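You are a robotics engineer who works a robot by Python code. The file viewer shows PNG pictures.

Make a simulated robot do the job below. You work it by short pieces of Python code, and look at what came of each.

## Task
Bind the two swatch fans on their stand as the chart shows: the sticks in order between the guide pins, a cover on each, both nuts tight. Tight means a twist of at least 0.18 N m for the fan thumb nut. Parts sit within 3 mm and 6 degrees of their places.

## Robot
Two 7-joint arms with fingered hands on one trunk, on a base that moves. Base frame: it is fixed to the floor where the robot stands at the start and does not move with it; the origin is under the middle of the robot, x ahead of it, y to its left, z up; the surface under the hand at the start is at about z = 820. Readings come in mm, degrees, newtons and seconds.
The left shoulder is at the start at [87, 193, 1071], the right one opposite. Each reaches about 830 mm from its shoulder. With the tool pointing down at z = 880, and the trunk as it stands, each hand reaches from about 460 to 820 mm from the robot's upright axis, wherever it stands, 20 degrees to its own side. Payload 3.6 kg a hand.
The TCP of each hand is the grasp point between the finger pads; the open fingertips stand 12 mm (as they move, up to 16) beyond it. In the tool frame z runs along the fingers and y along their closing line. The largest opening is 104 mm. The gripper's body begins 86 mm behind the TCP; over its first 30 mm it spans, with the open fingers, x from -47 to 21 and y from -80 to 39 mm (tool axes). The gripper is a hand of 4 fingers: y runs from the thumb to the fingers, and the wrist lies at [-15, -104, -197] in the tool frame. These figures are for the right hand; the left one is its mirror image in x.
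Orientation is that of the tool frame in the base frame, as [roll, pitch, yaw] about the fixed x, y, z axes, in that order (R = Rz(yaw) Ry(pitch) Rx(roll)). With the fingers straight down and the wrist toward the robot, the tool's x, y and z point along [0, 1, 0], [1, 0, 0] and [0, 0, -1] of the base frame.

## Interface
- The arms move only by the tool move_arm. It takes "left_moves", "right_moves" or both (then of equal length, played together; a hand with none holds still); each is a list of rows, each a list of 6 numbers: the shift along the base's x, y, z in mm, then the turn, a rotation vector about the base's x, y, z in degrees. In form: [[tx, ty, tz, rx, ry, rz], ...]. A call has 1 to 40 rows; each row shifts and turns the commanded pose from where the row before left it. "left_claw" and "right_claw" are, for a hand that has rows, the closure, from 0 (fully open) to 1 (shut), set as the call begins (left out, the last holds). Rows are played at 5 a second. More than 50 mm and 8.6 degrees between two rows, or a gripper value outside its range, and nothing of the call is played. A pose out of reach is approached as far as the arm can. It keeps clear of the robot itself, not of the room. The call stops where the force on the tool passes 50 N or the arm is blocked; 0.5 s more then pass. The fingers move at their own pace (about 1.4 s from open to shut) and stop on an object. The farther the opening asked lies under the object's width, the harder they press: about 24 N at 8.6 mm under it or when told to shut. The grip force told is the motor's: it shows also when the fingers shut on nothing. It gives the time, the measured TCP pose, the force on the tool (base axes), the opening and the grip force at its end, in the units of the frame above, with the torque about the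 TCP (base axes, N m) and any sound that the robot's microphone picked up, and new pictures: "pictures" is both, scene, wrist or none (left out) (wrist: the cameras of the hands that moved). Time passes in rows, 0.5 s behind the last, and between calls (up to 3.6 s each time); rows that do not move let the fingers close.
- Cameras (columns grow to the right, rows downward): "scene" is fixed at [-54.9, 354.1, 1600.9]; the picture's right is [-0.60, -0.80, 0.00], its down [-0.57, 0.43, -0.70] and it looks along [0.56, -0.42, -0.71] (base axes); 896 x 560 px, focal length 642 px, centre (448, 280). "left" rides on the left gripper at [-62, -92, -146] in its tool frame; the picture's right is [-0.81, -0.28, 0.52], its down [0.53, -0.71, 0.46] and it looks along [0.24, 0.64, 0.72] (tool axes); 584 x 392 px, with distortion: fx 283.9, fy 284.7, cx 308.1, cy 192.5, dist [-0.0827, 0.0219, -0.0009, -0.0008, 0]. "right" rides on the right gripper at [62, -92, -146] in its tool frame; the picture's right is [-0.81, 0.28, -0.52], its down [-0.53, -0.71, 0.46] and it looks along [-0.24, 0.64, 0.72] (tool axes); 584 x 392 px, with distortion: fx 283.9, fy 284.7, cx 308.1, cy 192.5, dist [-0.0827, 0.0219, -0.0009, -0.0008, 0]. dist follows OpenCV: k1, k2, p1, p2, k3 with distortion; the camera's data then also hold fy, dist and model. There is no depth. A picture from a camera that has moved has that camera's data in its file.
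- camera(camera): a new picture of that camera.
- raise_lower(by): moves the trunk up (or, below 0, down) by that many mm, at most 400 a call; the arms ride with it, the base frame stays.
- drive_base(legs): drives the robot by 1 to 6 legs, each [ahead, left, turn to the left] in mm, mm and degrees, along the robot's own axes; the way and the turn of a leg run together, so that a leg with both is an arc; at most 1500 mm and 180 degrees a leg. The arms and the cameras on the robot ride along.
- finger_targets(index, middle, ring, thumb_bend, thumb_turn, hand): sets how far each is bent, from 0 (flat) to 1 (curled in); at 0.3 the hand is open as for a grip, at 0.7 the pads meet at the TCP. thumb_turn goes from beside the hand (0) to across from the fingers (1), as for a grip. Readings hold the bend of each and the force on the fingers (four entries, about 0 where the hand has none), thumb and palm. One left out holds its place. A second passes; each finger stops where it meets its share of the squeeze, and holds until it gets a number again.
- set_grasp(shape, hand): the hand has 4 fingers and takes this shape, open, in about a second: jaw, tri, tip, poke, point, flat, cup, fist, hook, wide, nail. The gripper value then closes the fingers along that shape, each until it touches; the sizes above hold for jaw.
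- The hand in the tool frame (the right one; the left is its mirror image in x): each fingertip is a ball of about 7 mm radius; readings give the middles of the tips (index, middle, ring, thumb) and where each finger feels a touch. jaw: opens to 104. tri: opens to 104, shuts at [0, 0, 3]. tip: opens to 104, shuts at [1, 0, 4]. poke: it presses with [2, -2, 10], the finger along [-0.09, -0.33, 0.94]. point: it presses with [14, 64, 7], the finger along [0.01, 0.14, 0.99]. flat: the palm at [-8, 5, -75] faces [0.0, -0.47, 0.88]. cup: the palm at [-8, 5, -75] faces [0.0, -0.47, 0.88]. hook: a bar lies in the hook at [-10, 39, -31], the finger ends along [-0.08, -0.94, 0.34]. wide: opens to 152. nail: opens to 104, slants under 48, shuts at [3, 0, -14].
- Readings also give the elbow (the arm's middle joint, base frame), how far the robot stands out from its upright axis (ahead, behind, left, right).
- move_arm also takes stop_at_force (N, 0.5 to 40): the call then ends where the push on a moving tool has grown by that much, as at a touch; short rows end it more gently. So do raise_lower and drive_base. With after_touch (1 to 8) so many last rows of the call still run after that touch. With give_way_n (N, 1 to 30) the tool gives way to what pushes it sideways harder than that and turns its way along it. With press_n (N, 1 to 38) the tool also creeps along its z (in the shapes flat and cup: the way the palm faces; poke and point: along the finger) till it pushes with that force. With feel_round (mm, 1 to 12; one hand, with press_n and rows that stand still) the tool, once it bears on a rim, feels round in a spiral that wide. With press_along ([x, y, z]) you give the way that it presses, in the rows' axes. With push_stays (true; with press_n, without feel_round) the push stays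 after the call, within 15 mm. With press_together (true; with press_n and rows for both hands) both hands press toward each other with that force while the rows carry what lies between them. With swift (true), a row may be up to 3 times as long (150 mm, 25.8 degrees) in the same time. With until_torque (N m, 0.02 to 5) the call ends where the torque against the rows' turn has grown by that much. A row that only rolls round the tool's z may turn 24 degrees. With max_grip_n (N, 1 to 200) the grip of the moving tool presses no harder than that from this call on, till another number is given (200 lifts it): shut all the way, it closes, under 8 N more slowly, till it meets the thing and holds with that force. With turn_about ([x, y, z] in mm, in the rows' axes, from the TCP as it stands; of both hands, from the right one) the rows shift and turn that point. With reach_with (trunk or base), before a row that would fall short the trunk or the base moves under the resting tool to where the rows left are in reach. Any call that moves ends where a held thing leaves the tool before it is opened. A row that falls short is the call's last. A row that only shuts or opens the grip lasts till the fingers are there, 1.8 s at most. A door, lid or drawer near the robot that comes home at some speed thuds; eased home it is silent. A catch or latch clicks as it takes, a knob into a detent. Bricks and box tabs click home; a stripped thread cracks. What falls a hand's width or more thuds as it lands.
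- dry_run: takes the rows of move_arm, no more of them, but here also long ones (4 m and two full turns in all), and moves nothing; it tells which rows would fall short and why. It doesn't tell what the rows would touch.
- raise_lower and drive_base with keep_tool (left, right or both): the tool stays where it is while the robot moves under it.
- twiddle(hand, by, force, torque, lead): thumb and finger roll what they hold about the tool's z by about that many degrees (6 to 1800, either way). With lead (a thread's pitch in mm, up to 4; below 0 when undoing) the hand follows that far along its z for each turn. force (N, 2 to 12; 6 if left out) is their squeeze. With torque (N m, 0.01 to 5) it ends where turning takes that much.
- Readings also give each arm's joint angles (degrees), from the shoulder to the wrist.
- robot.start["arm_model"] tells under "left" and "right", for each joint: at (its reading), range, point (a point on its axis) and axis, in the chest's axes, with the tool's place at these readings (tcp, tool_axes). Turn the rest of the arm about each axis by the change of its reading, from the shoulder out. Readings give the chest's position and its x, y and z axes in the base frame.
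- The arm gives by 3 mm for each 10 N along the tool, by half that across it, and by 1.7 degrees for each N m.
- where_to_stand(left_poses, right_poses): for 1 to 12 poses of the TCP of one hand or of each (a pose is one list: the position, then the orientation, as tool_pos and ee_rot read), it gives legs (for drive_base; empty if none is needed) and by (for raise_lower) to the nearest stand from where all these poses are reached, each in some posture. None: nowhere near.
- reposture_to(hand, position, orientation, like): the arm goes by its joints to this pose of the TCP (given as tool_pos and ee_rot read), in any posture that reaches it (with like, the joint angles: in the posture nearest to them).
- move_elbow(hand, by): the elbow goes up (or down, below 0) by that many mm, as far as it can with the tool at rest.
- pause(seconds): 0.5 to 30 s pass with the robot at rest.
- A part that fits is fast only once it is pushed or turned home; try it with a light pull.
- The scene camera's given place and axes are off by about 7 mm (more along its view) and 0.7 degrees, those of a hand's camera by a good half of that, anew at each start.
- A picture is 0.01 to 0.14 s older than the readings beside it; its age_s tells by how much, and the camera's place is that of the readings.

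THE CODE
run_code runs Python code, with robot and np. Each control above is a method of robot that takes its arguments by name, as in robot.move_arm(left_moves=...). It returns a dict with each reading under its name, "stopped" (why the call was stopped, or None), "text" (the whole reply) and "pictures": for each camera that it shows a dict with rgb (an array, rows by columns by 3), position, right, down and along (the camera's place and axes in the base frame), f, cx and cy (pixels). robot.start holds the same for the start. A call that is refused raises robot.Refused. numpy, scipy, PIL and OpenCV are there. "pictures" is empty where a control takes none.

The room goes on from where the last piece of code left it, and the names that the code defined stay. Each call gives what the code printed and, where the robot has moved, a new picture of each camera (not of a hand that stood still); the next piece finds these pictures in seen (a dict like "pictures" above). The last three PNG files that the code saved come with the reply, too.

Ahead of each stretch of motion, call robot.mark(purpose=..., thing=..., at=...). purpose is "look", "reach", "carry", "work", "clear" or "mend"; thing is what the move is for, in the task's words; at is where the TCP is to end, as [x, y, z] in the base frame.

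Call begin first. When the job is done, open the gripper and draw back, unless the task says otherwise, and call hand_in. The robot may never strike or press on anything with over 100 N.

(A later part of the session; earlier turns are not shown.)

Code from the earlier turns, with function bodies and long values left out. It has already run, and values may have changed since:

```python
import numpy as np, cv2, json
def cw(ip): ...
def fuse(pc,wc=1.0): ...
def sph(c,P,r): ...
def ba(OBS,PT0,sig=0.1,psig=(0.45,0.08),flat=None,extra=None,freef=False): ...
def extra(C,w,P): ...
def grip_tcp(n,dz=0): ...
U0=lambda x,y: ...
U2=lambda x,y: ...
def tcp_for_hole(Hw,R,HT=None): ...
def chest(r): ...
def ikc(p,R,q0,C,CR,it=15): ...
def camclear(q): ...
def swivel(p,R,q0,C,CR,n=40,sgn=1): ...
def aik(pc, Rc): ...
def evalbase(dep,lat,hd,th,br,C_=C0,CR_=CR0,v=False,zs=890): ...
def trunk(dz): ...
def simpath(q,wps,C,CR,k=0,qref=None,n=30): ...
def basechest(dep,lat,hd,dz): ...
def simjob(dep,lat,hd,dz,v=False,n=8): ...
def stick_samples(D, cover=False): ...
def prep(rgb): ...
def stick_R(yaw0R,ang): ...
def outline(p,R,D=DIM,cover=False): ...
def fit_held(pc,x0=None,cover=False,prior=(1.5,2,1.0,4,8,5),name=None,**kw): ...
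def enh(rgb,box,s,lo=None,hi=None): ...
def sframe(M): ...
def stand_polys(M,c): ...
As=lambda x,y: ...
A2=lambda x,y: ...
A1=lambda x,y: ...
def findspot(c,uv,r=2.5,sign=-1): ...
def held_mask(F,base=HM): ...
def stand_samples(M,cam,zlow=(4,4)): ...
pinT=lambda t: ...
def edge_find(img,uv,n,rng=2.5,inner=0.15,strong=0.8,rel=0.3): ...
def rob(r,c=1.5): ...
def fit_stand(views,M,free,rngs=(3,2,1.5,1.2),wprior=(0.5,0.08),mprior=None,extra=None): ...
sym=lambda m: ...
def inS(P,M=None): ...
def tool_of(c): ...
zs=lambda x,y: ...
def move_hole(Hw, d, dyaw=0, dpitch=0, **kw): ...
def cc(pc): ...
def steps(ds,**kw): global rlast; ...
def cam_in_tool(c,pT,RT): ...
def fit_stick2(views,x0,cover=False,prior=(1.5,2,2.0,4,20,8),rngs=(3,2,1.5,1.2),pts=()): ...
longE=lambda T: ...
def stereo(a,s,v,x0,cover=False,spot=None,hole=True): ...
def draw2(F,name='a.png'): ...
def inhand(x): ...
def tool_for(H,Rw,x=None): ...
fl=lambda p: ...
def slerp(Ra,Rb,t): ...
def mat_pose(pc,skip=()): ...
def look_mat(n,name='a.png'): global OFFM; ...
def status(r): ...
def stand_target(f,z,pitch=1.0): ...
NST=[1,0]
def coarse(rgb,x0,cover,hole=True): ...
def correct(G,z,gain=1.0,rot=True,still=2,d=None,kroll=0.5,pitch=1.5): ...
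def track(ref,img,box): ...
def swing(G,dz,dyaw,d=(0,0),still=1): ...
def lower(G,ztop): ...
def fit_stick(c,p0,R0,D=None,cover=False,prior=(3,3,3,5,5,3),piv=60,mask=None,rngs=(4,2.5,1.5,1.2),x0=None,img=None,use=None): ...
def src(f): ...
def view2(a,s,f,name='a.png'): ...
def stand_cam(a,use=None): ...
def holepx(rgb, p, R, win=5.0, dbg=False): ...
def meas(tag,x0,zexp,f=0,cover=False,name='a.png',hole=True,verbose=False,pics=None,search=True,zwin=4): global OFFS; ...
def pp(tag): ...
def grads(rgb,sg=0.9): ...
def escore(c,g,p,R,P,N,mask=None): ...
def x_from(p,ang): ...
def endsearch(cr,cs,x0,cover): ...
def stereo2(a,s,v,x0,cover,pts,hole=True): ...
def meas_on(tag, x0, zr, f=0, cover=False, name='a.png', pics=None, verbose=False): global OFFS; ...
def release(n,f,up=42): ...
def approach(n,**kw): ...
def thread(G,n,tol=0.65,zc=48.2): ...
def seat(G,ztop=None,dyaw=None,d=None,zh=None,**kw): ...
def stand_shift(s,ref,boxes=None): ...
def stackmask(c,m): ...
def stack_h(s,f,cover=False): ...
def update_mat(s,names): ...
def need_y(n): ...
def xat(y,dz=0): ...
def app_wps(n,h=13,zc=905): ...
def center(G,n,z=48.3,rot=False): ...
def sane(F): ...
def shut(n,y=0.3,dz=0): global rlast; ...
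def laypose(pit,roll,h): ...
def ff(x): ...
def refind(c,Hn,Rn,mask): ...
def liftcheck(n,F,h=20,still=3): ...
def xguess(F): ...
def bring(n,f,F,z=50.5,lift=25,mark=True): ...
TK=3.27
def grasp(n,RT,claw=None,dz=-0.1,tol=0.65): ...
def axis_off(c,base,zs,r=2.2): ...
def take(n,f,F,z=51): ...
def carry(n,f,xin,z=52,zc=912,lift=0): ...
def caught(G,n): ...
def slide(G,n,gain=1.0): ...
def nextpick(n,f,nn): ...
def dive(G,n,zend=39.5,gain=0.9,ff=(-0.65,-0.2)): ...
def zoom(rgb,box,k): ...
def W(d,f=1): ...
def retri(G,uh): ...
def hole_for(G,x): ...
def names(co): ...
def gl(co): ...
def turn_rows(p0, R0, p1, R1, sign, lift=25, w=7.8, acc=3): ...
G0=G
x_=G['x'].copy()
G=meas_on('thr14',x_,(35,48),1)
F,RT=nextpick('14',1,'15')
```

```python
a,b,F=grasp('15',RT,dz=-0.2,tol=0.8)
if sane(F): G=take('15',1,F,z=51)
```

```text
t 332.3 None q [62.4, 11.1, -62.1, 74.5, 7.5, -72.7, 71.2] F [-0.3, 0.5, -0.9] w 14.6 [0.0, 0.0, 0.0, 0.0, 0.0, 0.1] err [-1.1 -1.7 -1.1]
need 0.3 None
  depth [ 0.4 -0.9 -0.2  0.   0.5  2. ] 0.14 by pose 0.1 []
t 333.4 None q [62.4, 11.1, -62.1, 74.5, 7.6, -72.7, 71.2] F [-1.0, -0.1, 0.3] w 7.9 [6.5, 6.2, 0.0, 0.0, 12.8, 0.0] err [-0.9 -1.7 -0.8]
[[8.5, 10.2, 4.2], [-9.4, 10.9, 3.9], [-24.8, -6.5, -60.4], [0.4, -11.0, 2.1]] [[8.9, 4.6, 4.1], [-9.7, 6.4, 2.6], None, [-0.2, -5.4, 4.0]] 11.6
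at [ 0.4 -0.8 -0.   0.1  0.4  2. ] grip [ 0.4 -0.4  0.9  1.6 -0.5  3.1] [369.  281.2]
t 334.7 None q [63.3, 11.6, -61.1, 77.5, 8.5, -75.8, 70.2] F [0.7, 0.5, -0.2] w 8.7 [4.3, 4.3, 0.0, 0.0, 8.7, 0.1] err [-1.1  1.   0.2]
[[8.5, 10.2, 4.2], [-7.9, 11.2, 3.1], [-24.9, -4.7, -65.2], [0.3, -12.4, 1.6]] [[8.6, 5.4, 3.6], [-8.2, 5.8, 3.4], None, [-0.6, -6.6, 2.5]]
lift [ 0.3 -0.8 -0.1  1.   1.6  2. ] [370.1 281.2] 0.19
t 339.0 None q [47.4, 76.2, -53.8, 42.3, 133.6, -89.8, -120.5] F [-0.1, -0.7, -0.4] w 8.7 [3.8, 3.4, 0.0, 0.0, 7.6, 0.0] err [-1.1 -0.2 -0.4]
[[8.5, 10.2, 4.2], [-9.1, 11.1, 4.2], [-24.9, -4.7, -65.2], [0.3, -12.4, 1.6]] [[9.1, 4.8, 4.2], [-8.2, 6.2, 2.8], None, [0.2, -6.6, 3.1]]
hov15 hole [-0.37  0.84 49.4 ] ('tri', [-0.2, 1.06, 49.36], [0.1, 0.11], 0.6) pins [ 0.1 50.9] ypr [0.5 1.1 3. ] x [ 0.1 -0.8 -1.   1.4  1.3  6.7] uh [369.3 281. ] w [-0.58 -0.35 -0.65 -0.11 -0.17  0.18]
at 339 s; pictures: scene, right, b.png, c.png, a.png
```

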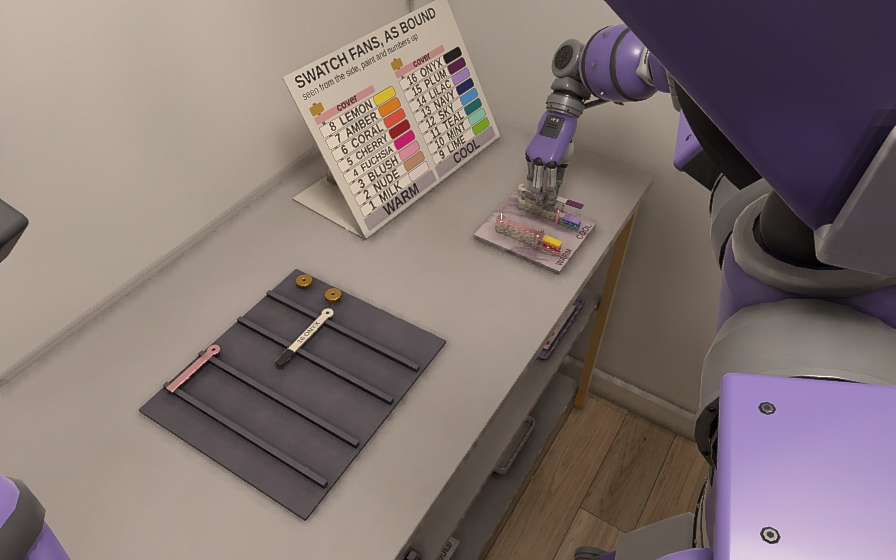

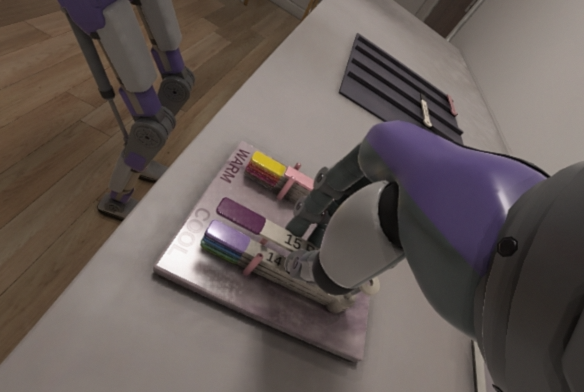

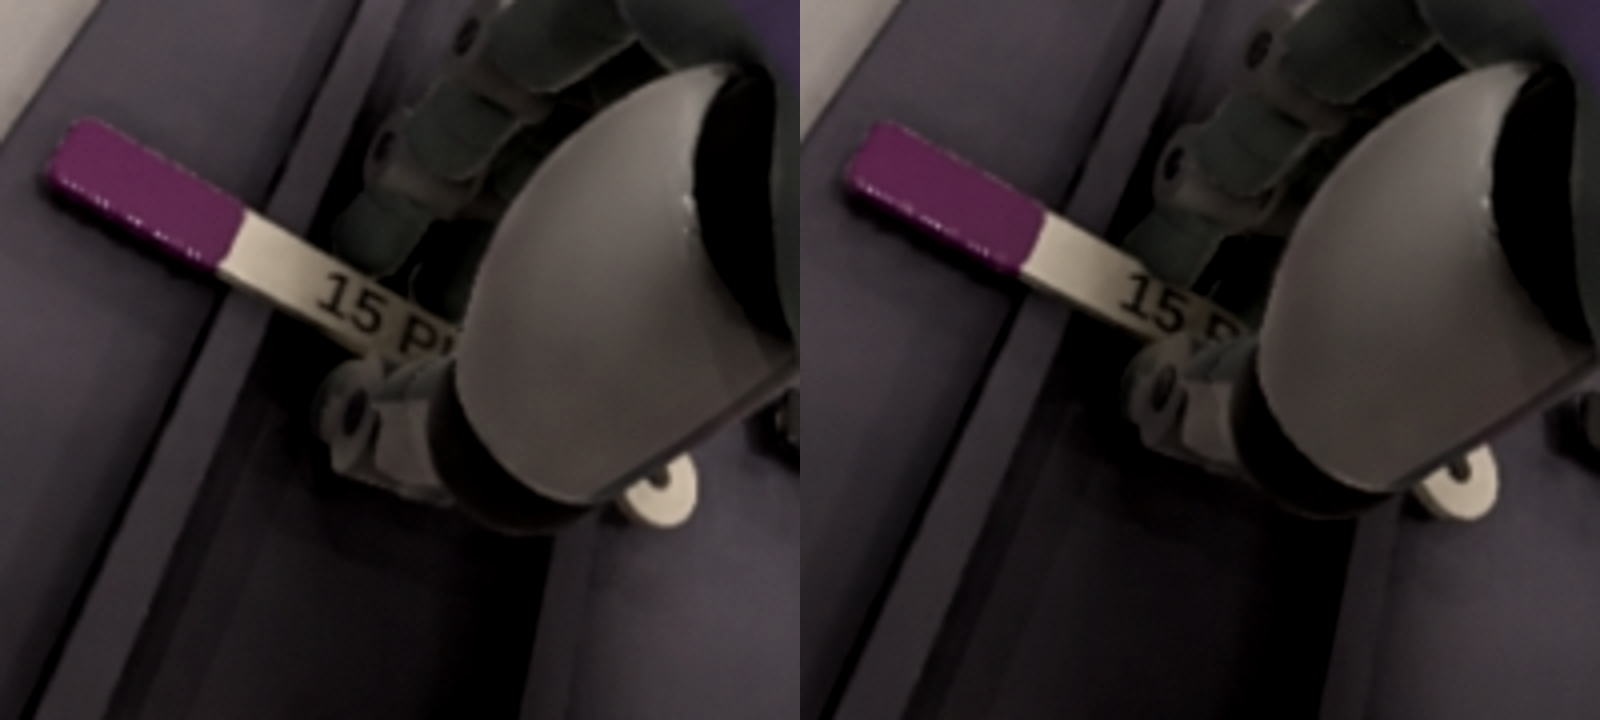

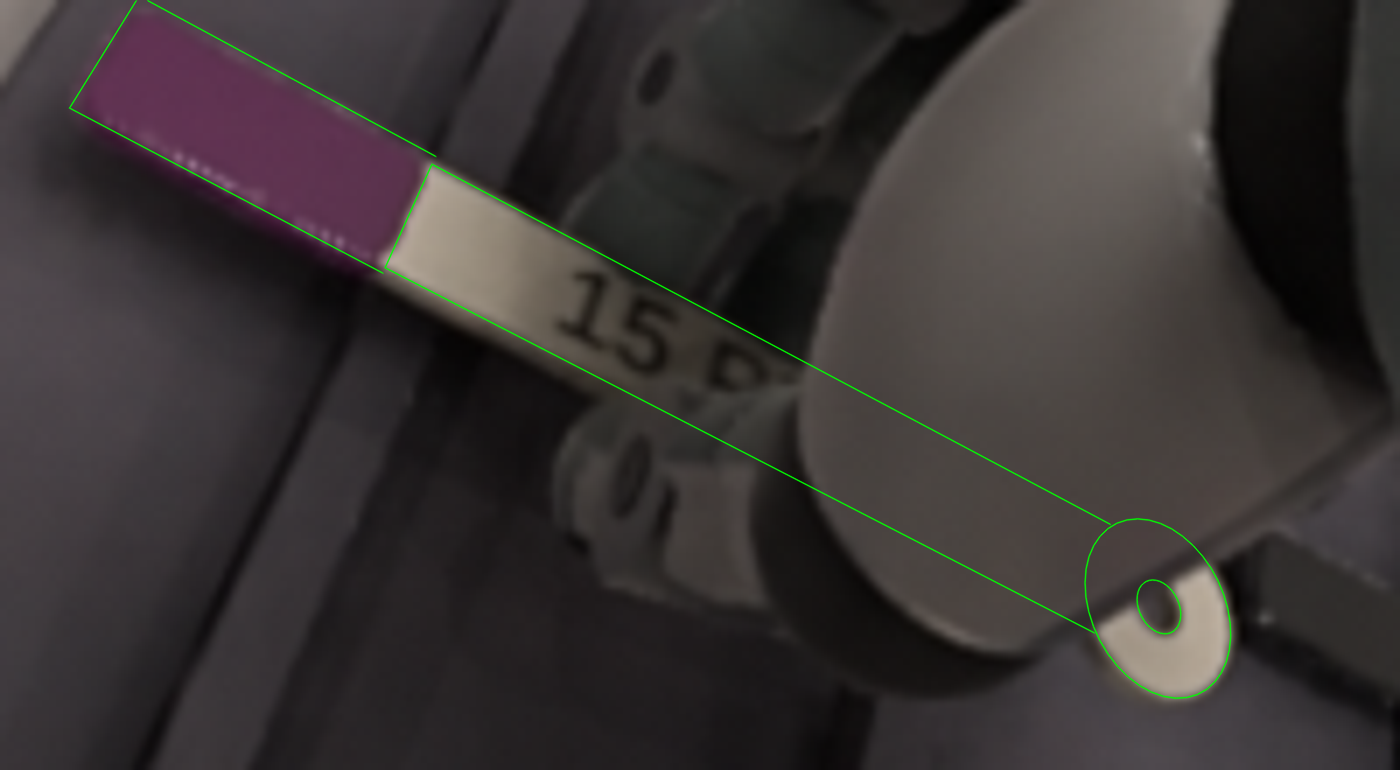

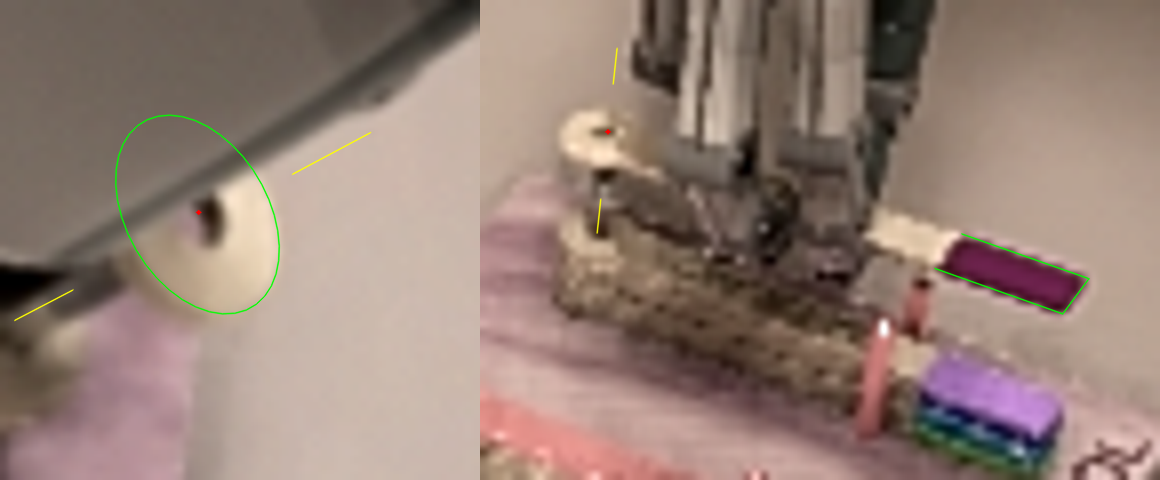

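```python
def tip(G,n,z=46.9,ff=(-0.6,0.0)):
    D=G['tri0']*0.6+G['d']*0.4; d=-0.9*D[:2]+np.array(ff); h=D[2]-z
    steps([[d[0]*.55,d[1]*.55,-h*.45],[d[0]*.45,d[1]*.45,-h*.55],[0,0,0]])
    return meas('hov'+n,G['x'],z,G['f'],cover=n[0]=='c',search=False,zwin=3,name='b.png')
def thread(G,n,z=41.0):
    D=G['tri0']*0.6+G['d']*0.4; d=-0.8*D[:2]; h=D[2]-z
    steps([[d[0]*.7,d[1]*.7,-0.08*h],[d[0]*.3,d[1]*.3,-0.27*h],[0,0,-.38*h],[0,0,-.27*h]])
    G2=meas_on('thr'+n,G['x'],(36,48),G['f'],cover=n[0]=='c'); print('pitch change',np.round(G2['x'][4]-G['x'][4],1)); return G2
G=tip(G,'15')
```

```text
t 339.7 None F [-0.2, 0.7, -1.2] err [-0.3 -1.8  0.3] w 8.7 [3.9, 3.5, 0.0, 0.0, 7.6, 0.0]
hov15 hole [ 0.42 -0.22 46.81] ('tri', [0.43, 0.02, 46.87], [0.07, 0.08], 0.62) pins [-0.8 48.3] ypr [0.4 1.1 2.7] x [-0.5 -1.2 -1.7  1.3  1.3  6.4] uh [369.4 281.2] w [-0.27 -0.25 -1.01  0.02 -0.1   0.13]
at 340 s; pictures: scene, b.png
```

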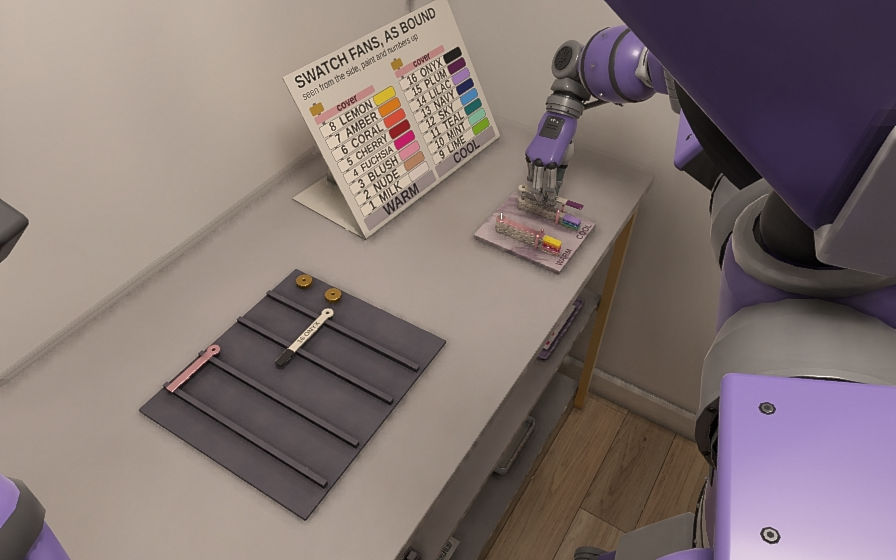

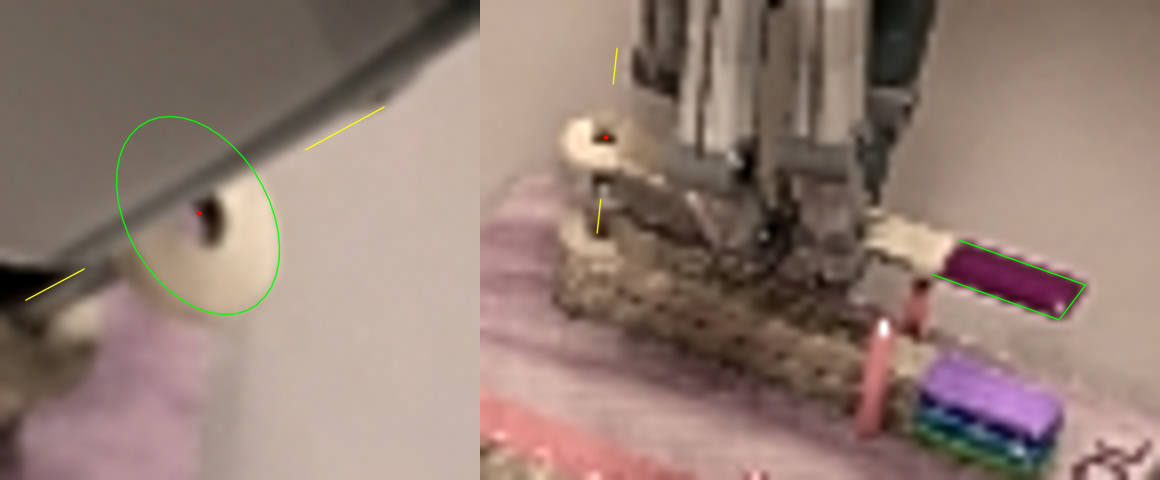

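```python
G['tri0']=G['tri0']+np.array([0.45,-0.1,0]); G['d']=G['d']+np.array([0.45,-0.1,0]); G0=G; G=thread(G,'15')
```

```text
t 341.0 None F [0.1, -0.2, 0.2] err [-0.2 -1.2 -0.9] w 9.2 [5.1, 3.4, 0.0, 0.0, 8.5, 0.0]
thr15 z 38.75 hole [-1.16  0.26 40.84] pins [-0.2 43.6] ypr [0.3 2.1 2.6] x [-0.7 -1.5 -2.   1.2  0.4  6.3] uh [368.7 281.5] w [-0.95 -0.97  0.5  -0.05 -0.05  0.1 ]
pitch change -0.9
at 341 s; pictures: scene, right, a.png
```

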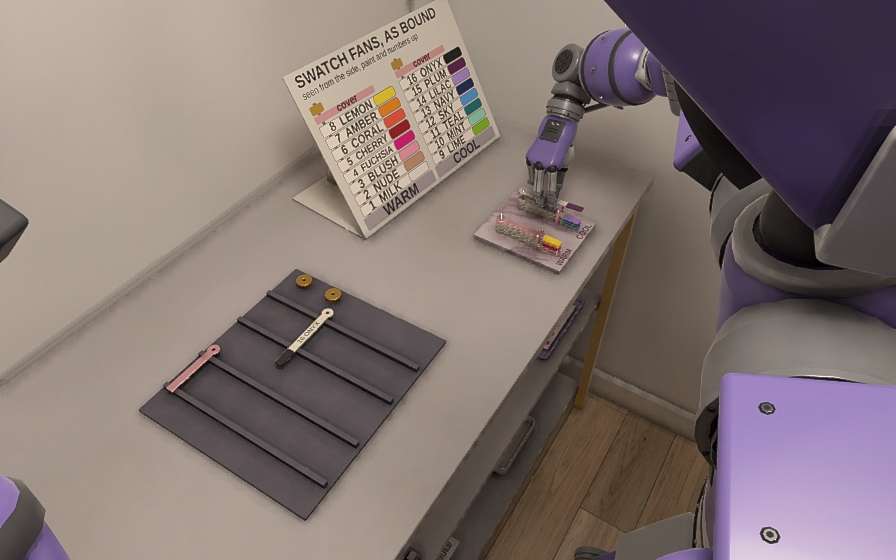

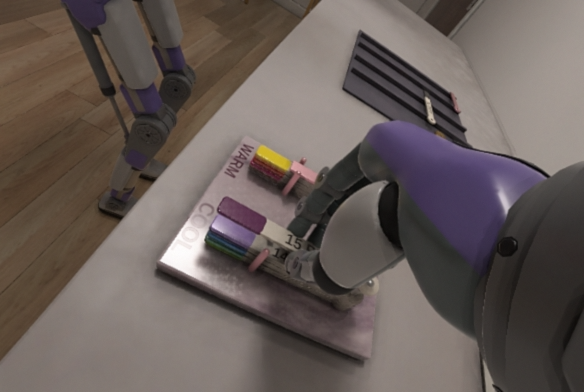

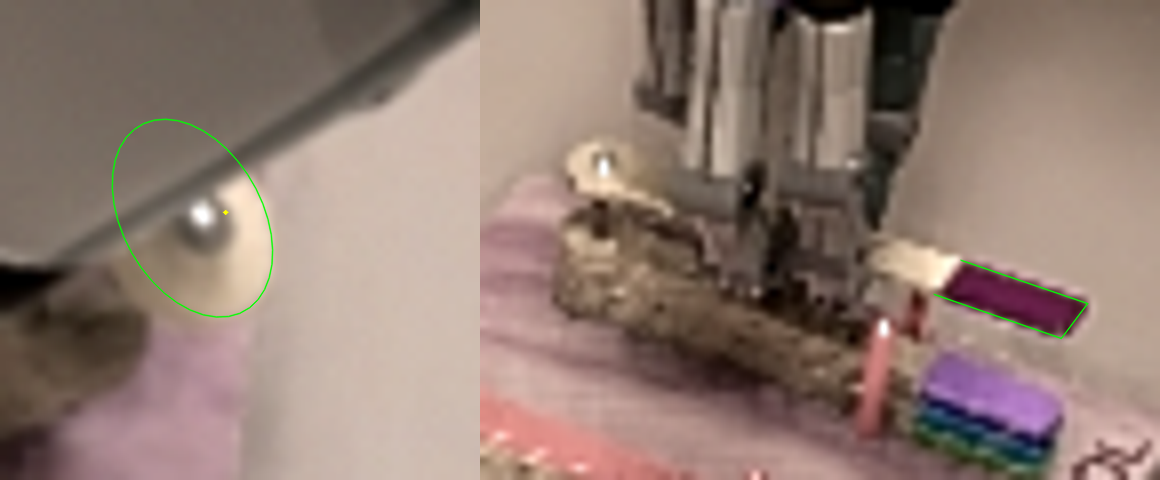

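```python
a,s=seat(G,ztop=NST[1]*TK+6.3)
```

```text
t 342.5 None q [48.1, 71.4, -53.8, 35.3, 131.3, -90.7, -123.7] F [0.5, -0.5, -0.2] w 9.6 [5.4, 4.2, 0.1, 0.1, 9.6, 0.0] err [-0.9 -0.5  0.3]
  dyaw -0.21 dz 17.0 [[9.2, 10.1, 3.6], [-7.9, 11.2, 3.3], [-24.9, -4.7, -65.2], [0.5, -10.8, 2.4]] [[7.5, 4.6, 3.7], [-8.6, 5.7, 3.1], None, [-0.6, -6.1, 1.8]]
at 343 s; pictures: scene, right, a.png
```

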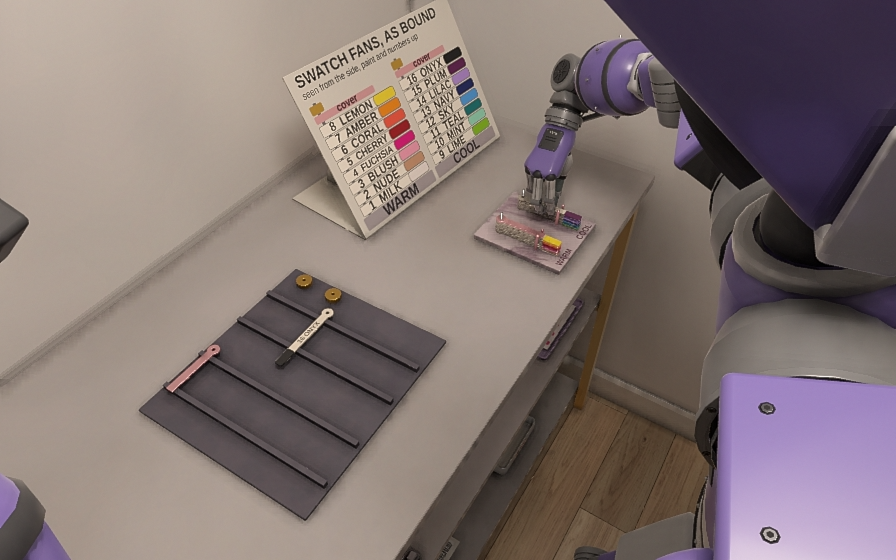

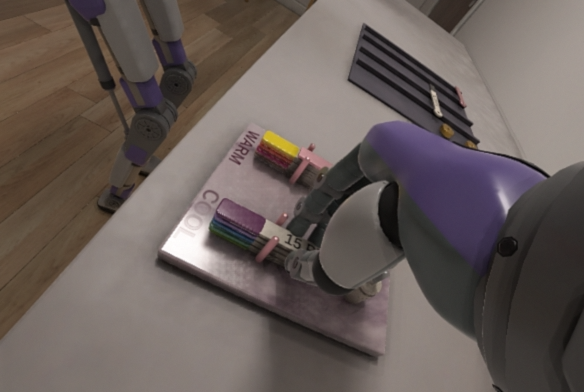

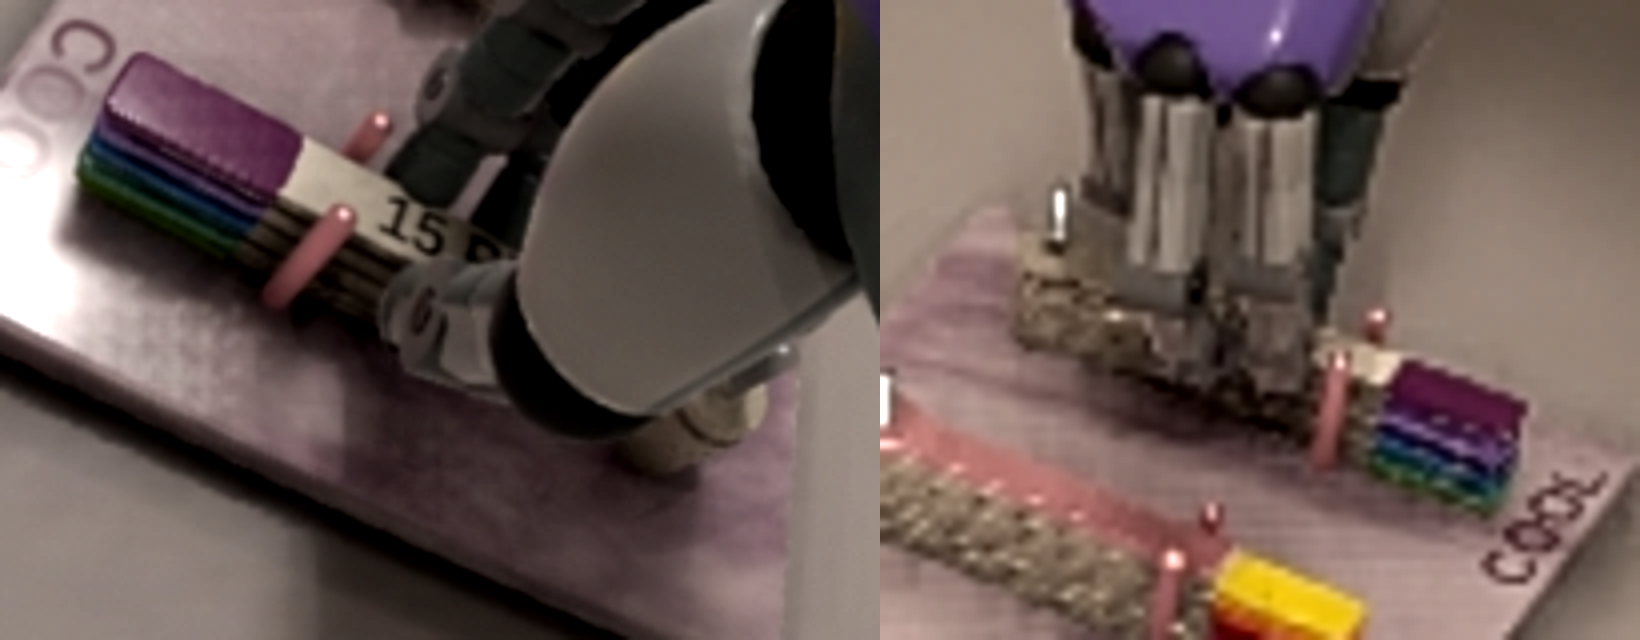

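```python
F,RT=nextpick('15',1,'16')
```

```text
t 344.5 None q [49.3, 79.5, -57.7, 46.3, 136.5, -88.8, -119.3] F [-0.4, -0.5, 0.0] w 13.6 [0.1, 0.0, 0.0, 0.0, 0.0, 0.0] err [-1.7 -0.8  0.4]
stack (array([ -0.67, -79.19,  22.72]), array([-100.62,  -79.91,   19.74]))
16 shift [-0.1  0.   0. ] yaw 0.0 along m1 594.1
t 347.9 None q [59.9, 33.9, -58.6, 88.6, 18.6, -66.2, 64.7] F [-0.3, -0.3, 0.7] w 15.4 [0.0, 0.0, 0.0, 0.0, 0.0, 0.0] err [ 0.2 -1.6  1. ]
look 16 w [0. 0. 0. 0. 0. 0.] [] stick [-0.51 -0.97  0.01  0.02  0.01  0.  ] rms 0.49 off [ 0.47 -1.49  1.33]
at 348 s; pictures: scene, right, c.png, a.png
```

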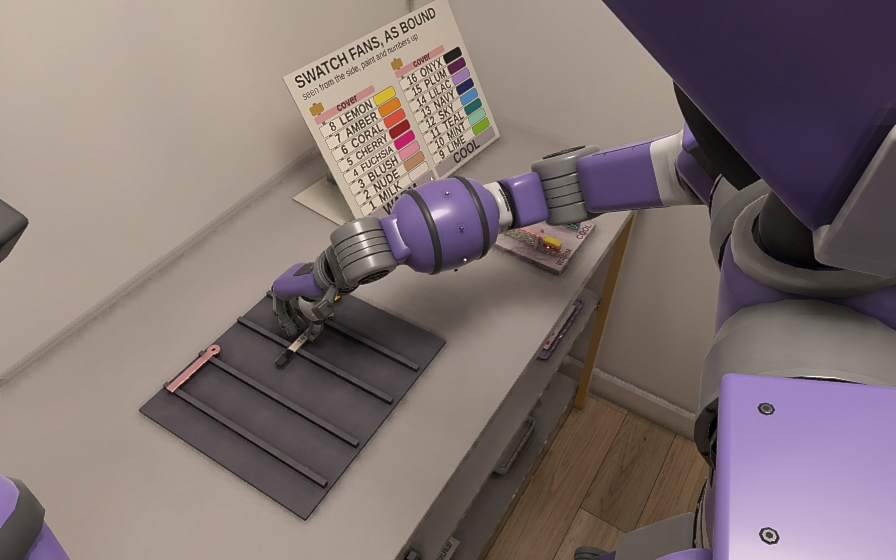

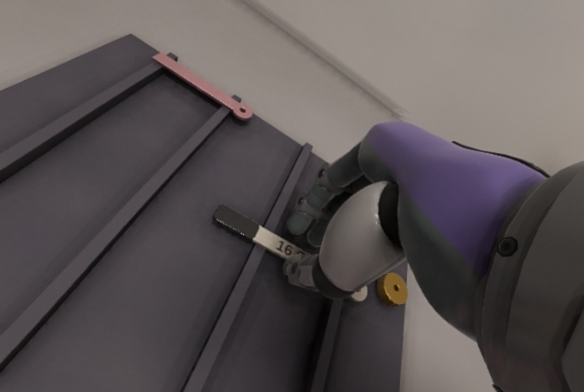

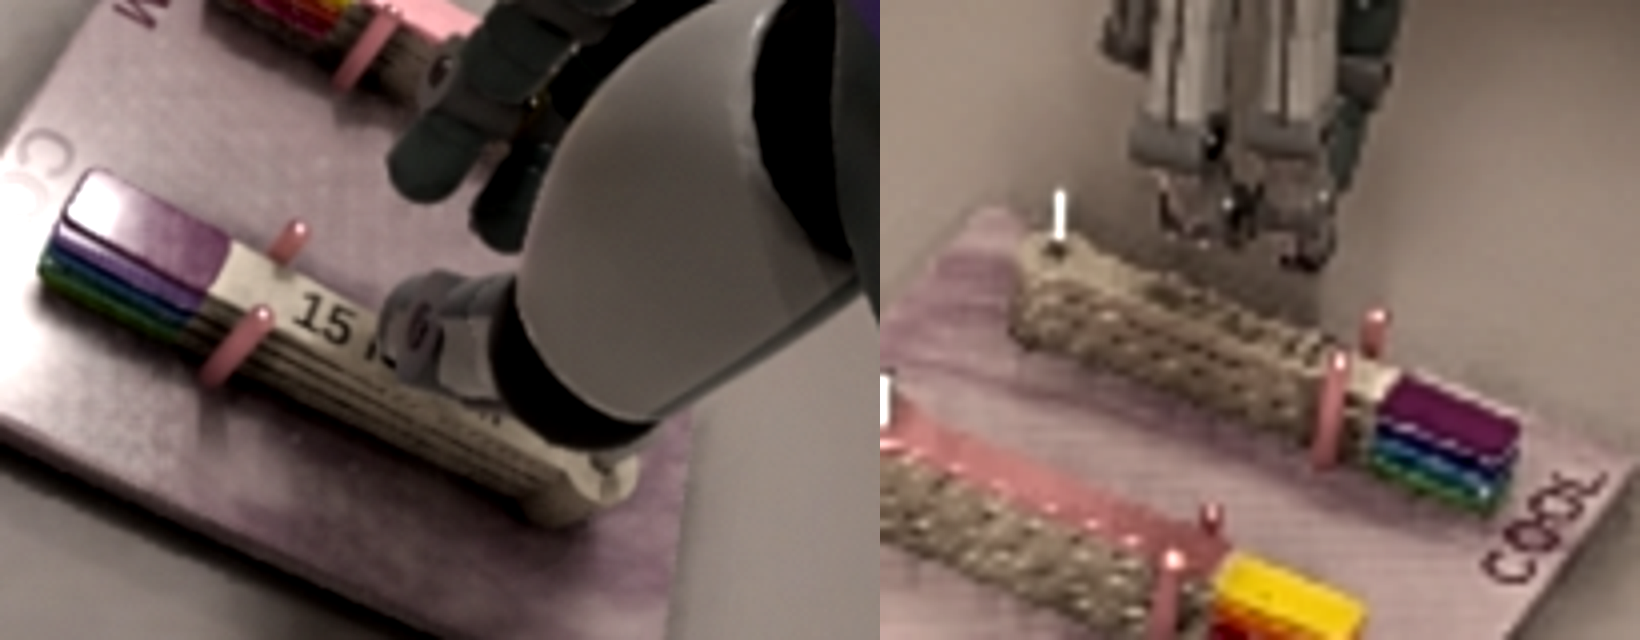

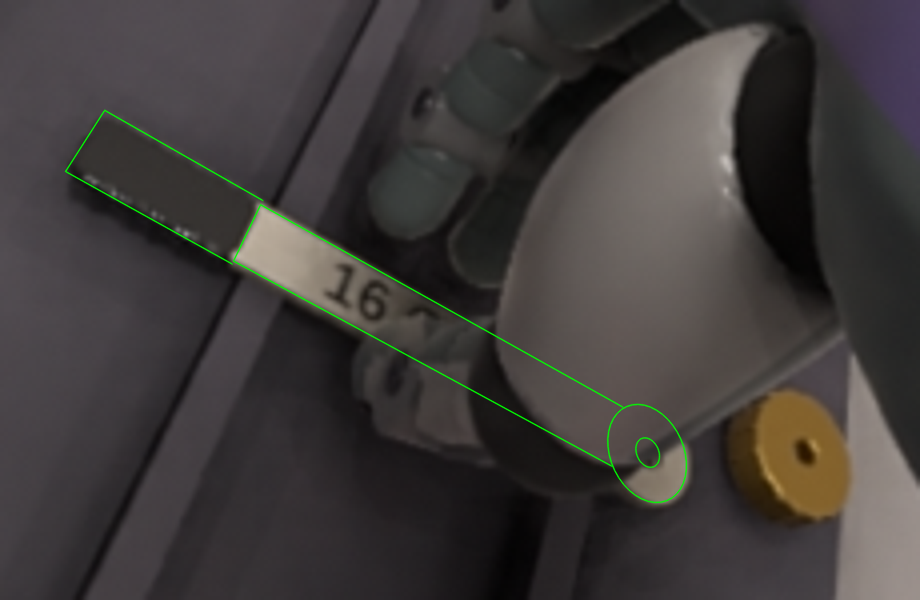

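```python
a,b,F=grasp('16',RT,dz=-0.2,tol=0.9); print(sane(F))
```

```text
t 348.8 None q [60.0, 33.5, -60.3, 86.5, 18.0, -64.1, 65.9] F [0.3, -0.6, -0.1] w 15.4 [0.1, 0.0, 0.0, 0.0, 0.0, 0.1] err [ 0.  -0.  -0.9]
need 0.3 None
  depth [-0.8 -0.5  0.  -0.2  0.5  3.8] 0.38 by pose 0.5 []
t 349.5 None q [59.9, 33.7, -60.2, 86.9, 18.0, -64.3, 66.0] F [0.0, -0.2, 0.0] w 15.4 [0.0, 0.1, 0.0, 0.0, 0.0, 0.1] err [-0.2 -1.2  0.9]
  depth [-0.2 -1.1 -0.9 -0.   0.2  4.1] 0.35 by pose -0.9 []
t 350.4 None q [60.0, 33.6, -60.3, 86.8, 18.0, -64.2, 66.0] F [0.3, -0.1, -0.3] w 9.1 [5.5, 5.4, 0.0, 0.1, 10.7, 0.1] err [-0.1 -0.7  0.5]
[[8.0, 11.8, 3.7], [-9.0, 10.8, 2.7], [-25.5, -6.9, -58.1], [0.5, -12.9, 3.0]] [[7.6, 5.1, 4.1], [-9.4, 4.7, 3.1], None, [0.1, -5.9, 3.1]] 10.8
at [-0.2 -1.1 -0.9 -0.   0.2  3.9] grip [-0.6 -0.9 -0.2 -2.5  2.6  4.4] [371.2 285.9]
True
at 350 s; pictures: scene, right, b.png
```

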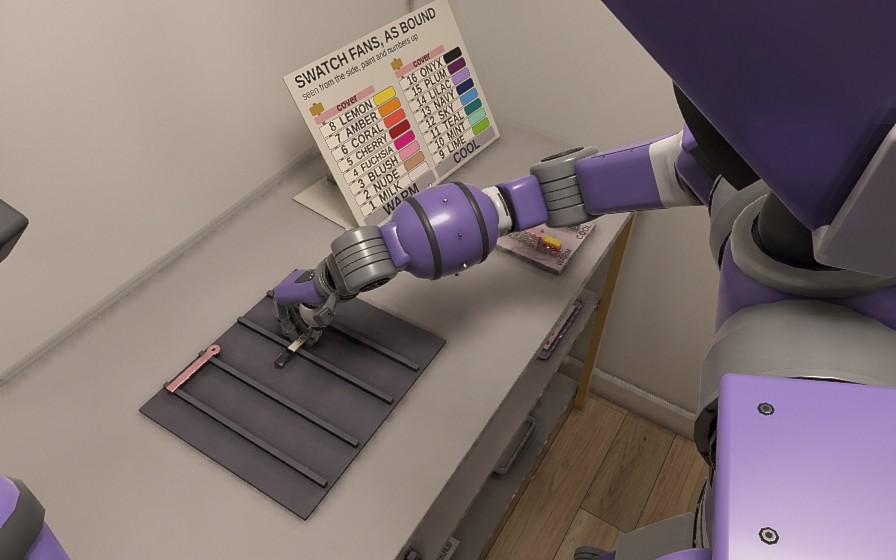

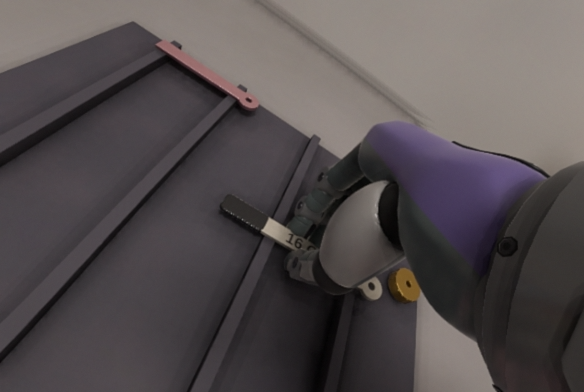

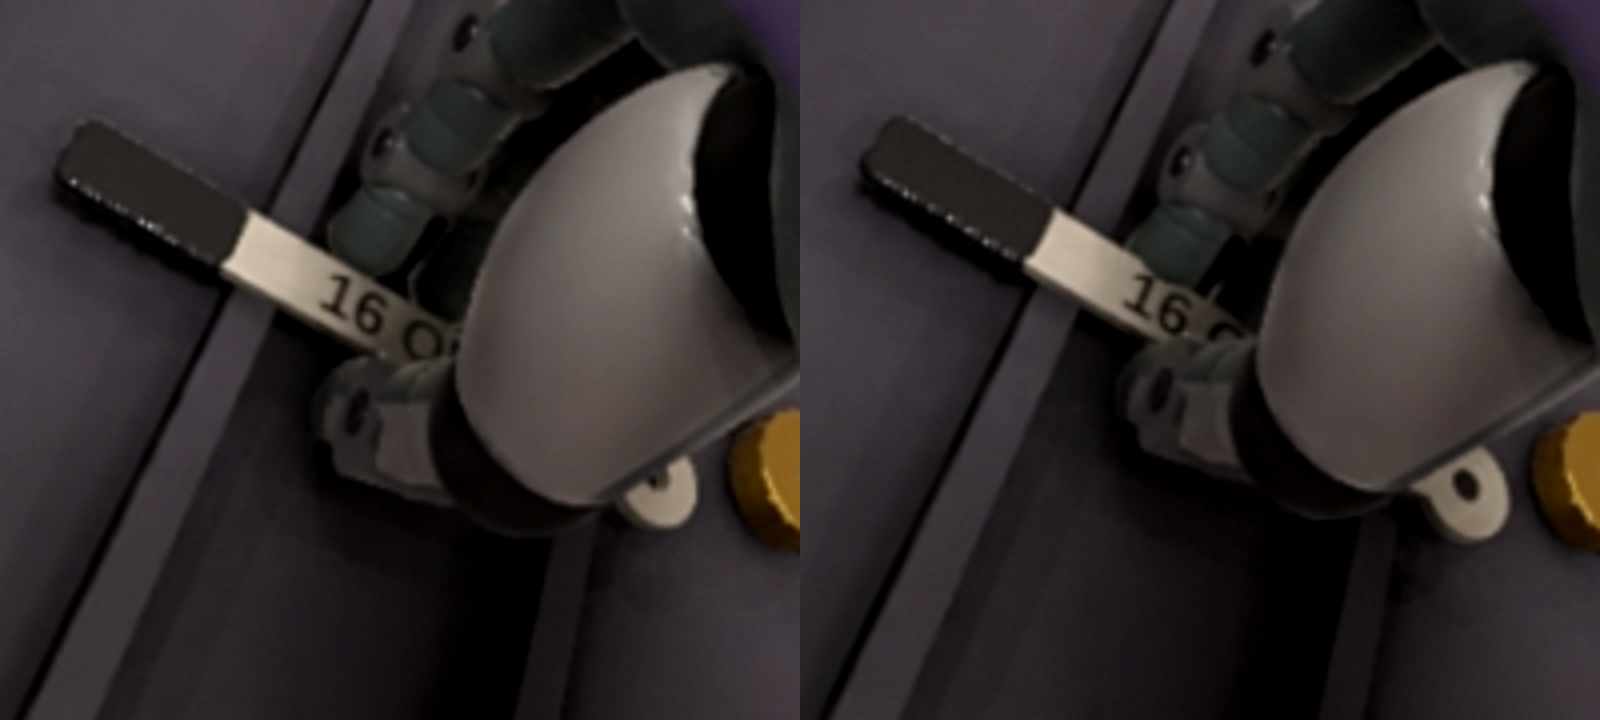

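```python
G=take('16',1,F,z=51)
```

```text
t 351.9 None q [61.1, 34.3, -59.3, 89.3, 19.4, -66.9, 65.1] F [0.6, 0.3, 0.7] w 9.3 [4.3, 5.3, 0.0, 0.1, 9.6, 0.1] err [-0.4  0.1  0.6]
[[8.7, 10.0, 4.3], [-8.4, 10.3, 3.1], [-25.4, -5.5, -64.7], [-1.0, -11.2, 2.2]] [[8.0, 5.0, 3.4], [-8.3, 6.0, 3.7], None, [-0.9, -5.9, 2.7]]
lift [-0.9 -0.6 -0.1  0.1  2.2  4.4] [371.7 283. ] 0.37
t 356.1 None q [51.8, 75.6, -59.1, 39.7, 135.6, -91.9, -122.7] F [-0.1, -0.5, 0.2] w 9.4 [3.9, 4.6, 0.0, 0.0, 8.5, 0.0] err [ 0.7 -1.3  1.5]
[[8.5, 10.0, 4.1], [-8.8, 10.1, 3.6], [-25.4, -5.5, -64.7], [-0.6, -12.1, 1.7]] [[9.6, 5.0, 2.8], [-8.8, 5.5, 3.0], None, [-0.1, -7.6, 2.9]]
hov16 hole [ 0.71 -0.6  52.55] ('tri', [1.18, -0.55, 52.42], [-0.02, -0.02], 0.42) pins [ 0.  51.8] ypr [-0.5 -0.6 -0.3] x [-1.2 -1.  -1.6 -0.4  3.1  4.8] uh [371.5 283.6] w [-1.19 -0.13 -0.93  0.01 -0.09  0.15]
at 356 s; pictures: scene, right, c.png, a.png
```

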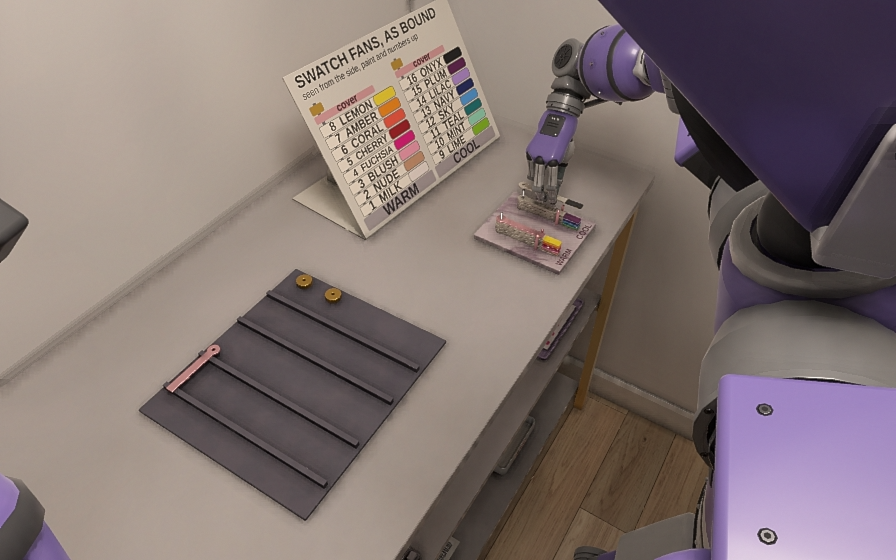

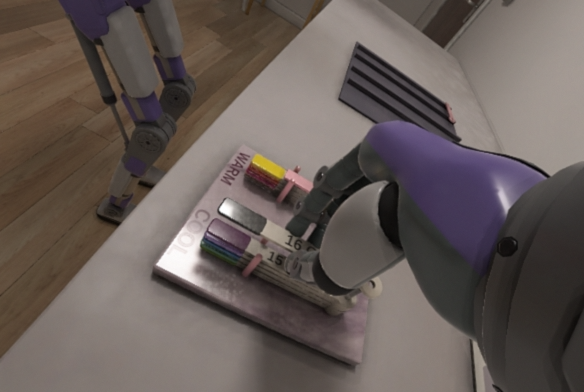

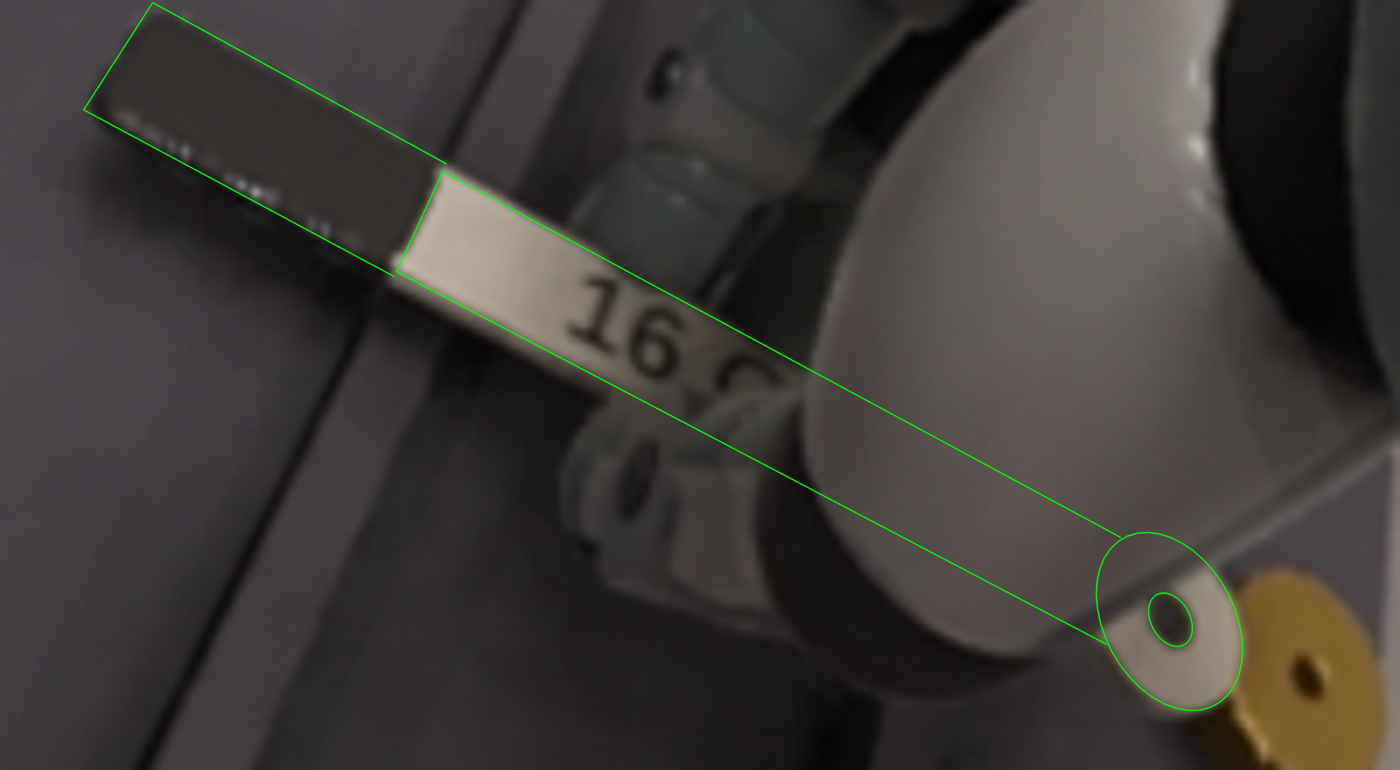

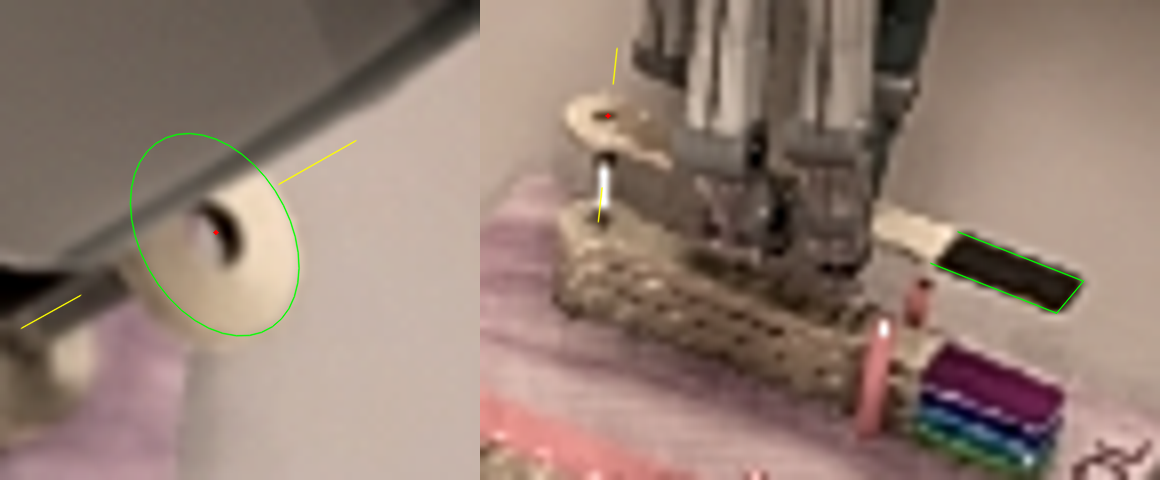

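```python
G=tip(G,'16',z=47.3,ff=(-0.9,0.1))
```

```text
t 357.2 None F [0.0, 1.1, 0.2] err [ 0.4 -1.7 -0.4] w 8.3 [3.4, 3.9, 0.0, 0.0, 7.3, 0.0]
hov16 hole [-0.89 -0.79 44.72] ('tri', [-0.67, -1.07, 44.67], [-0.06, -0.06], 0.88) pins [-0.5 45.8] ypr [-0.2  0.8 -1.1] x [-1.1 -0.3 -1.3 -0.3  1.7  4. ] uh [370.2 284.7] w [-0.6   0.09 -1.12 -0.02 -0.17  0.22]
at 357 s; pictures: scene, right, b.png
```

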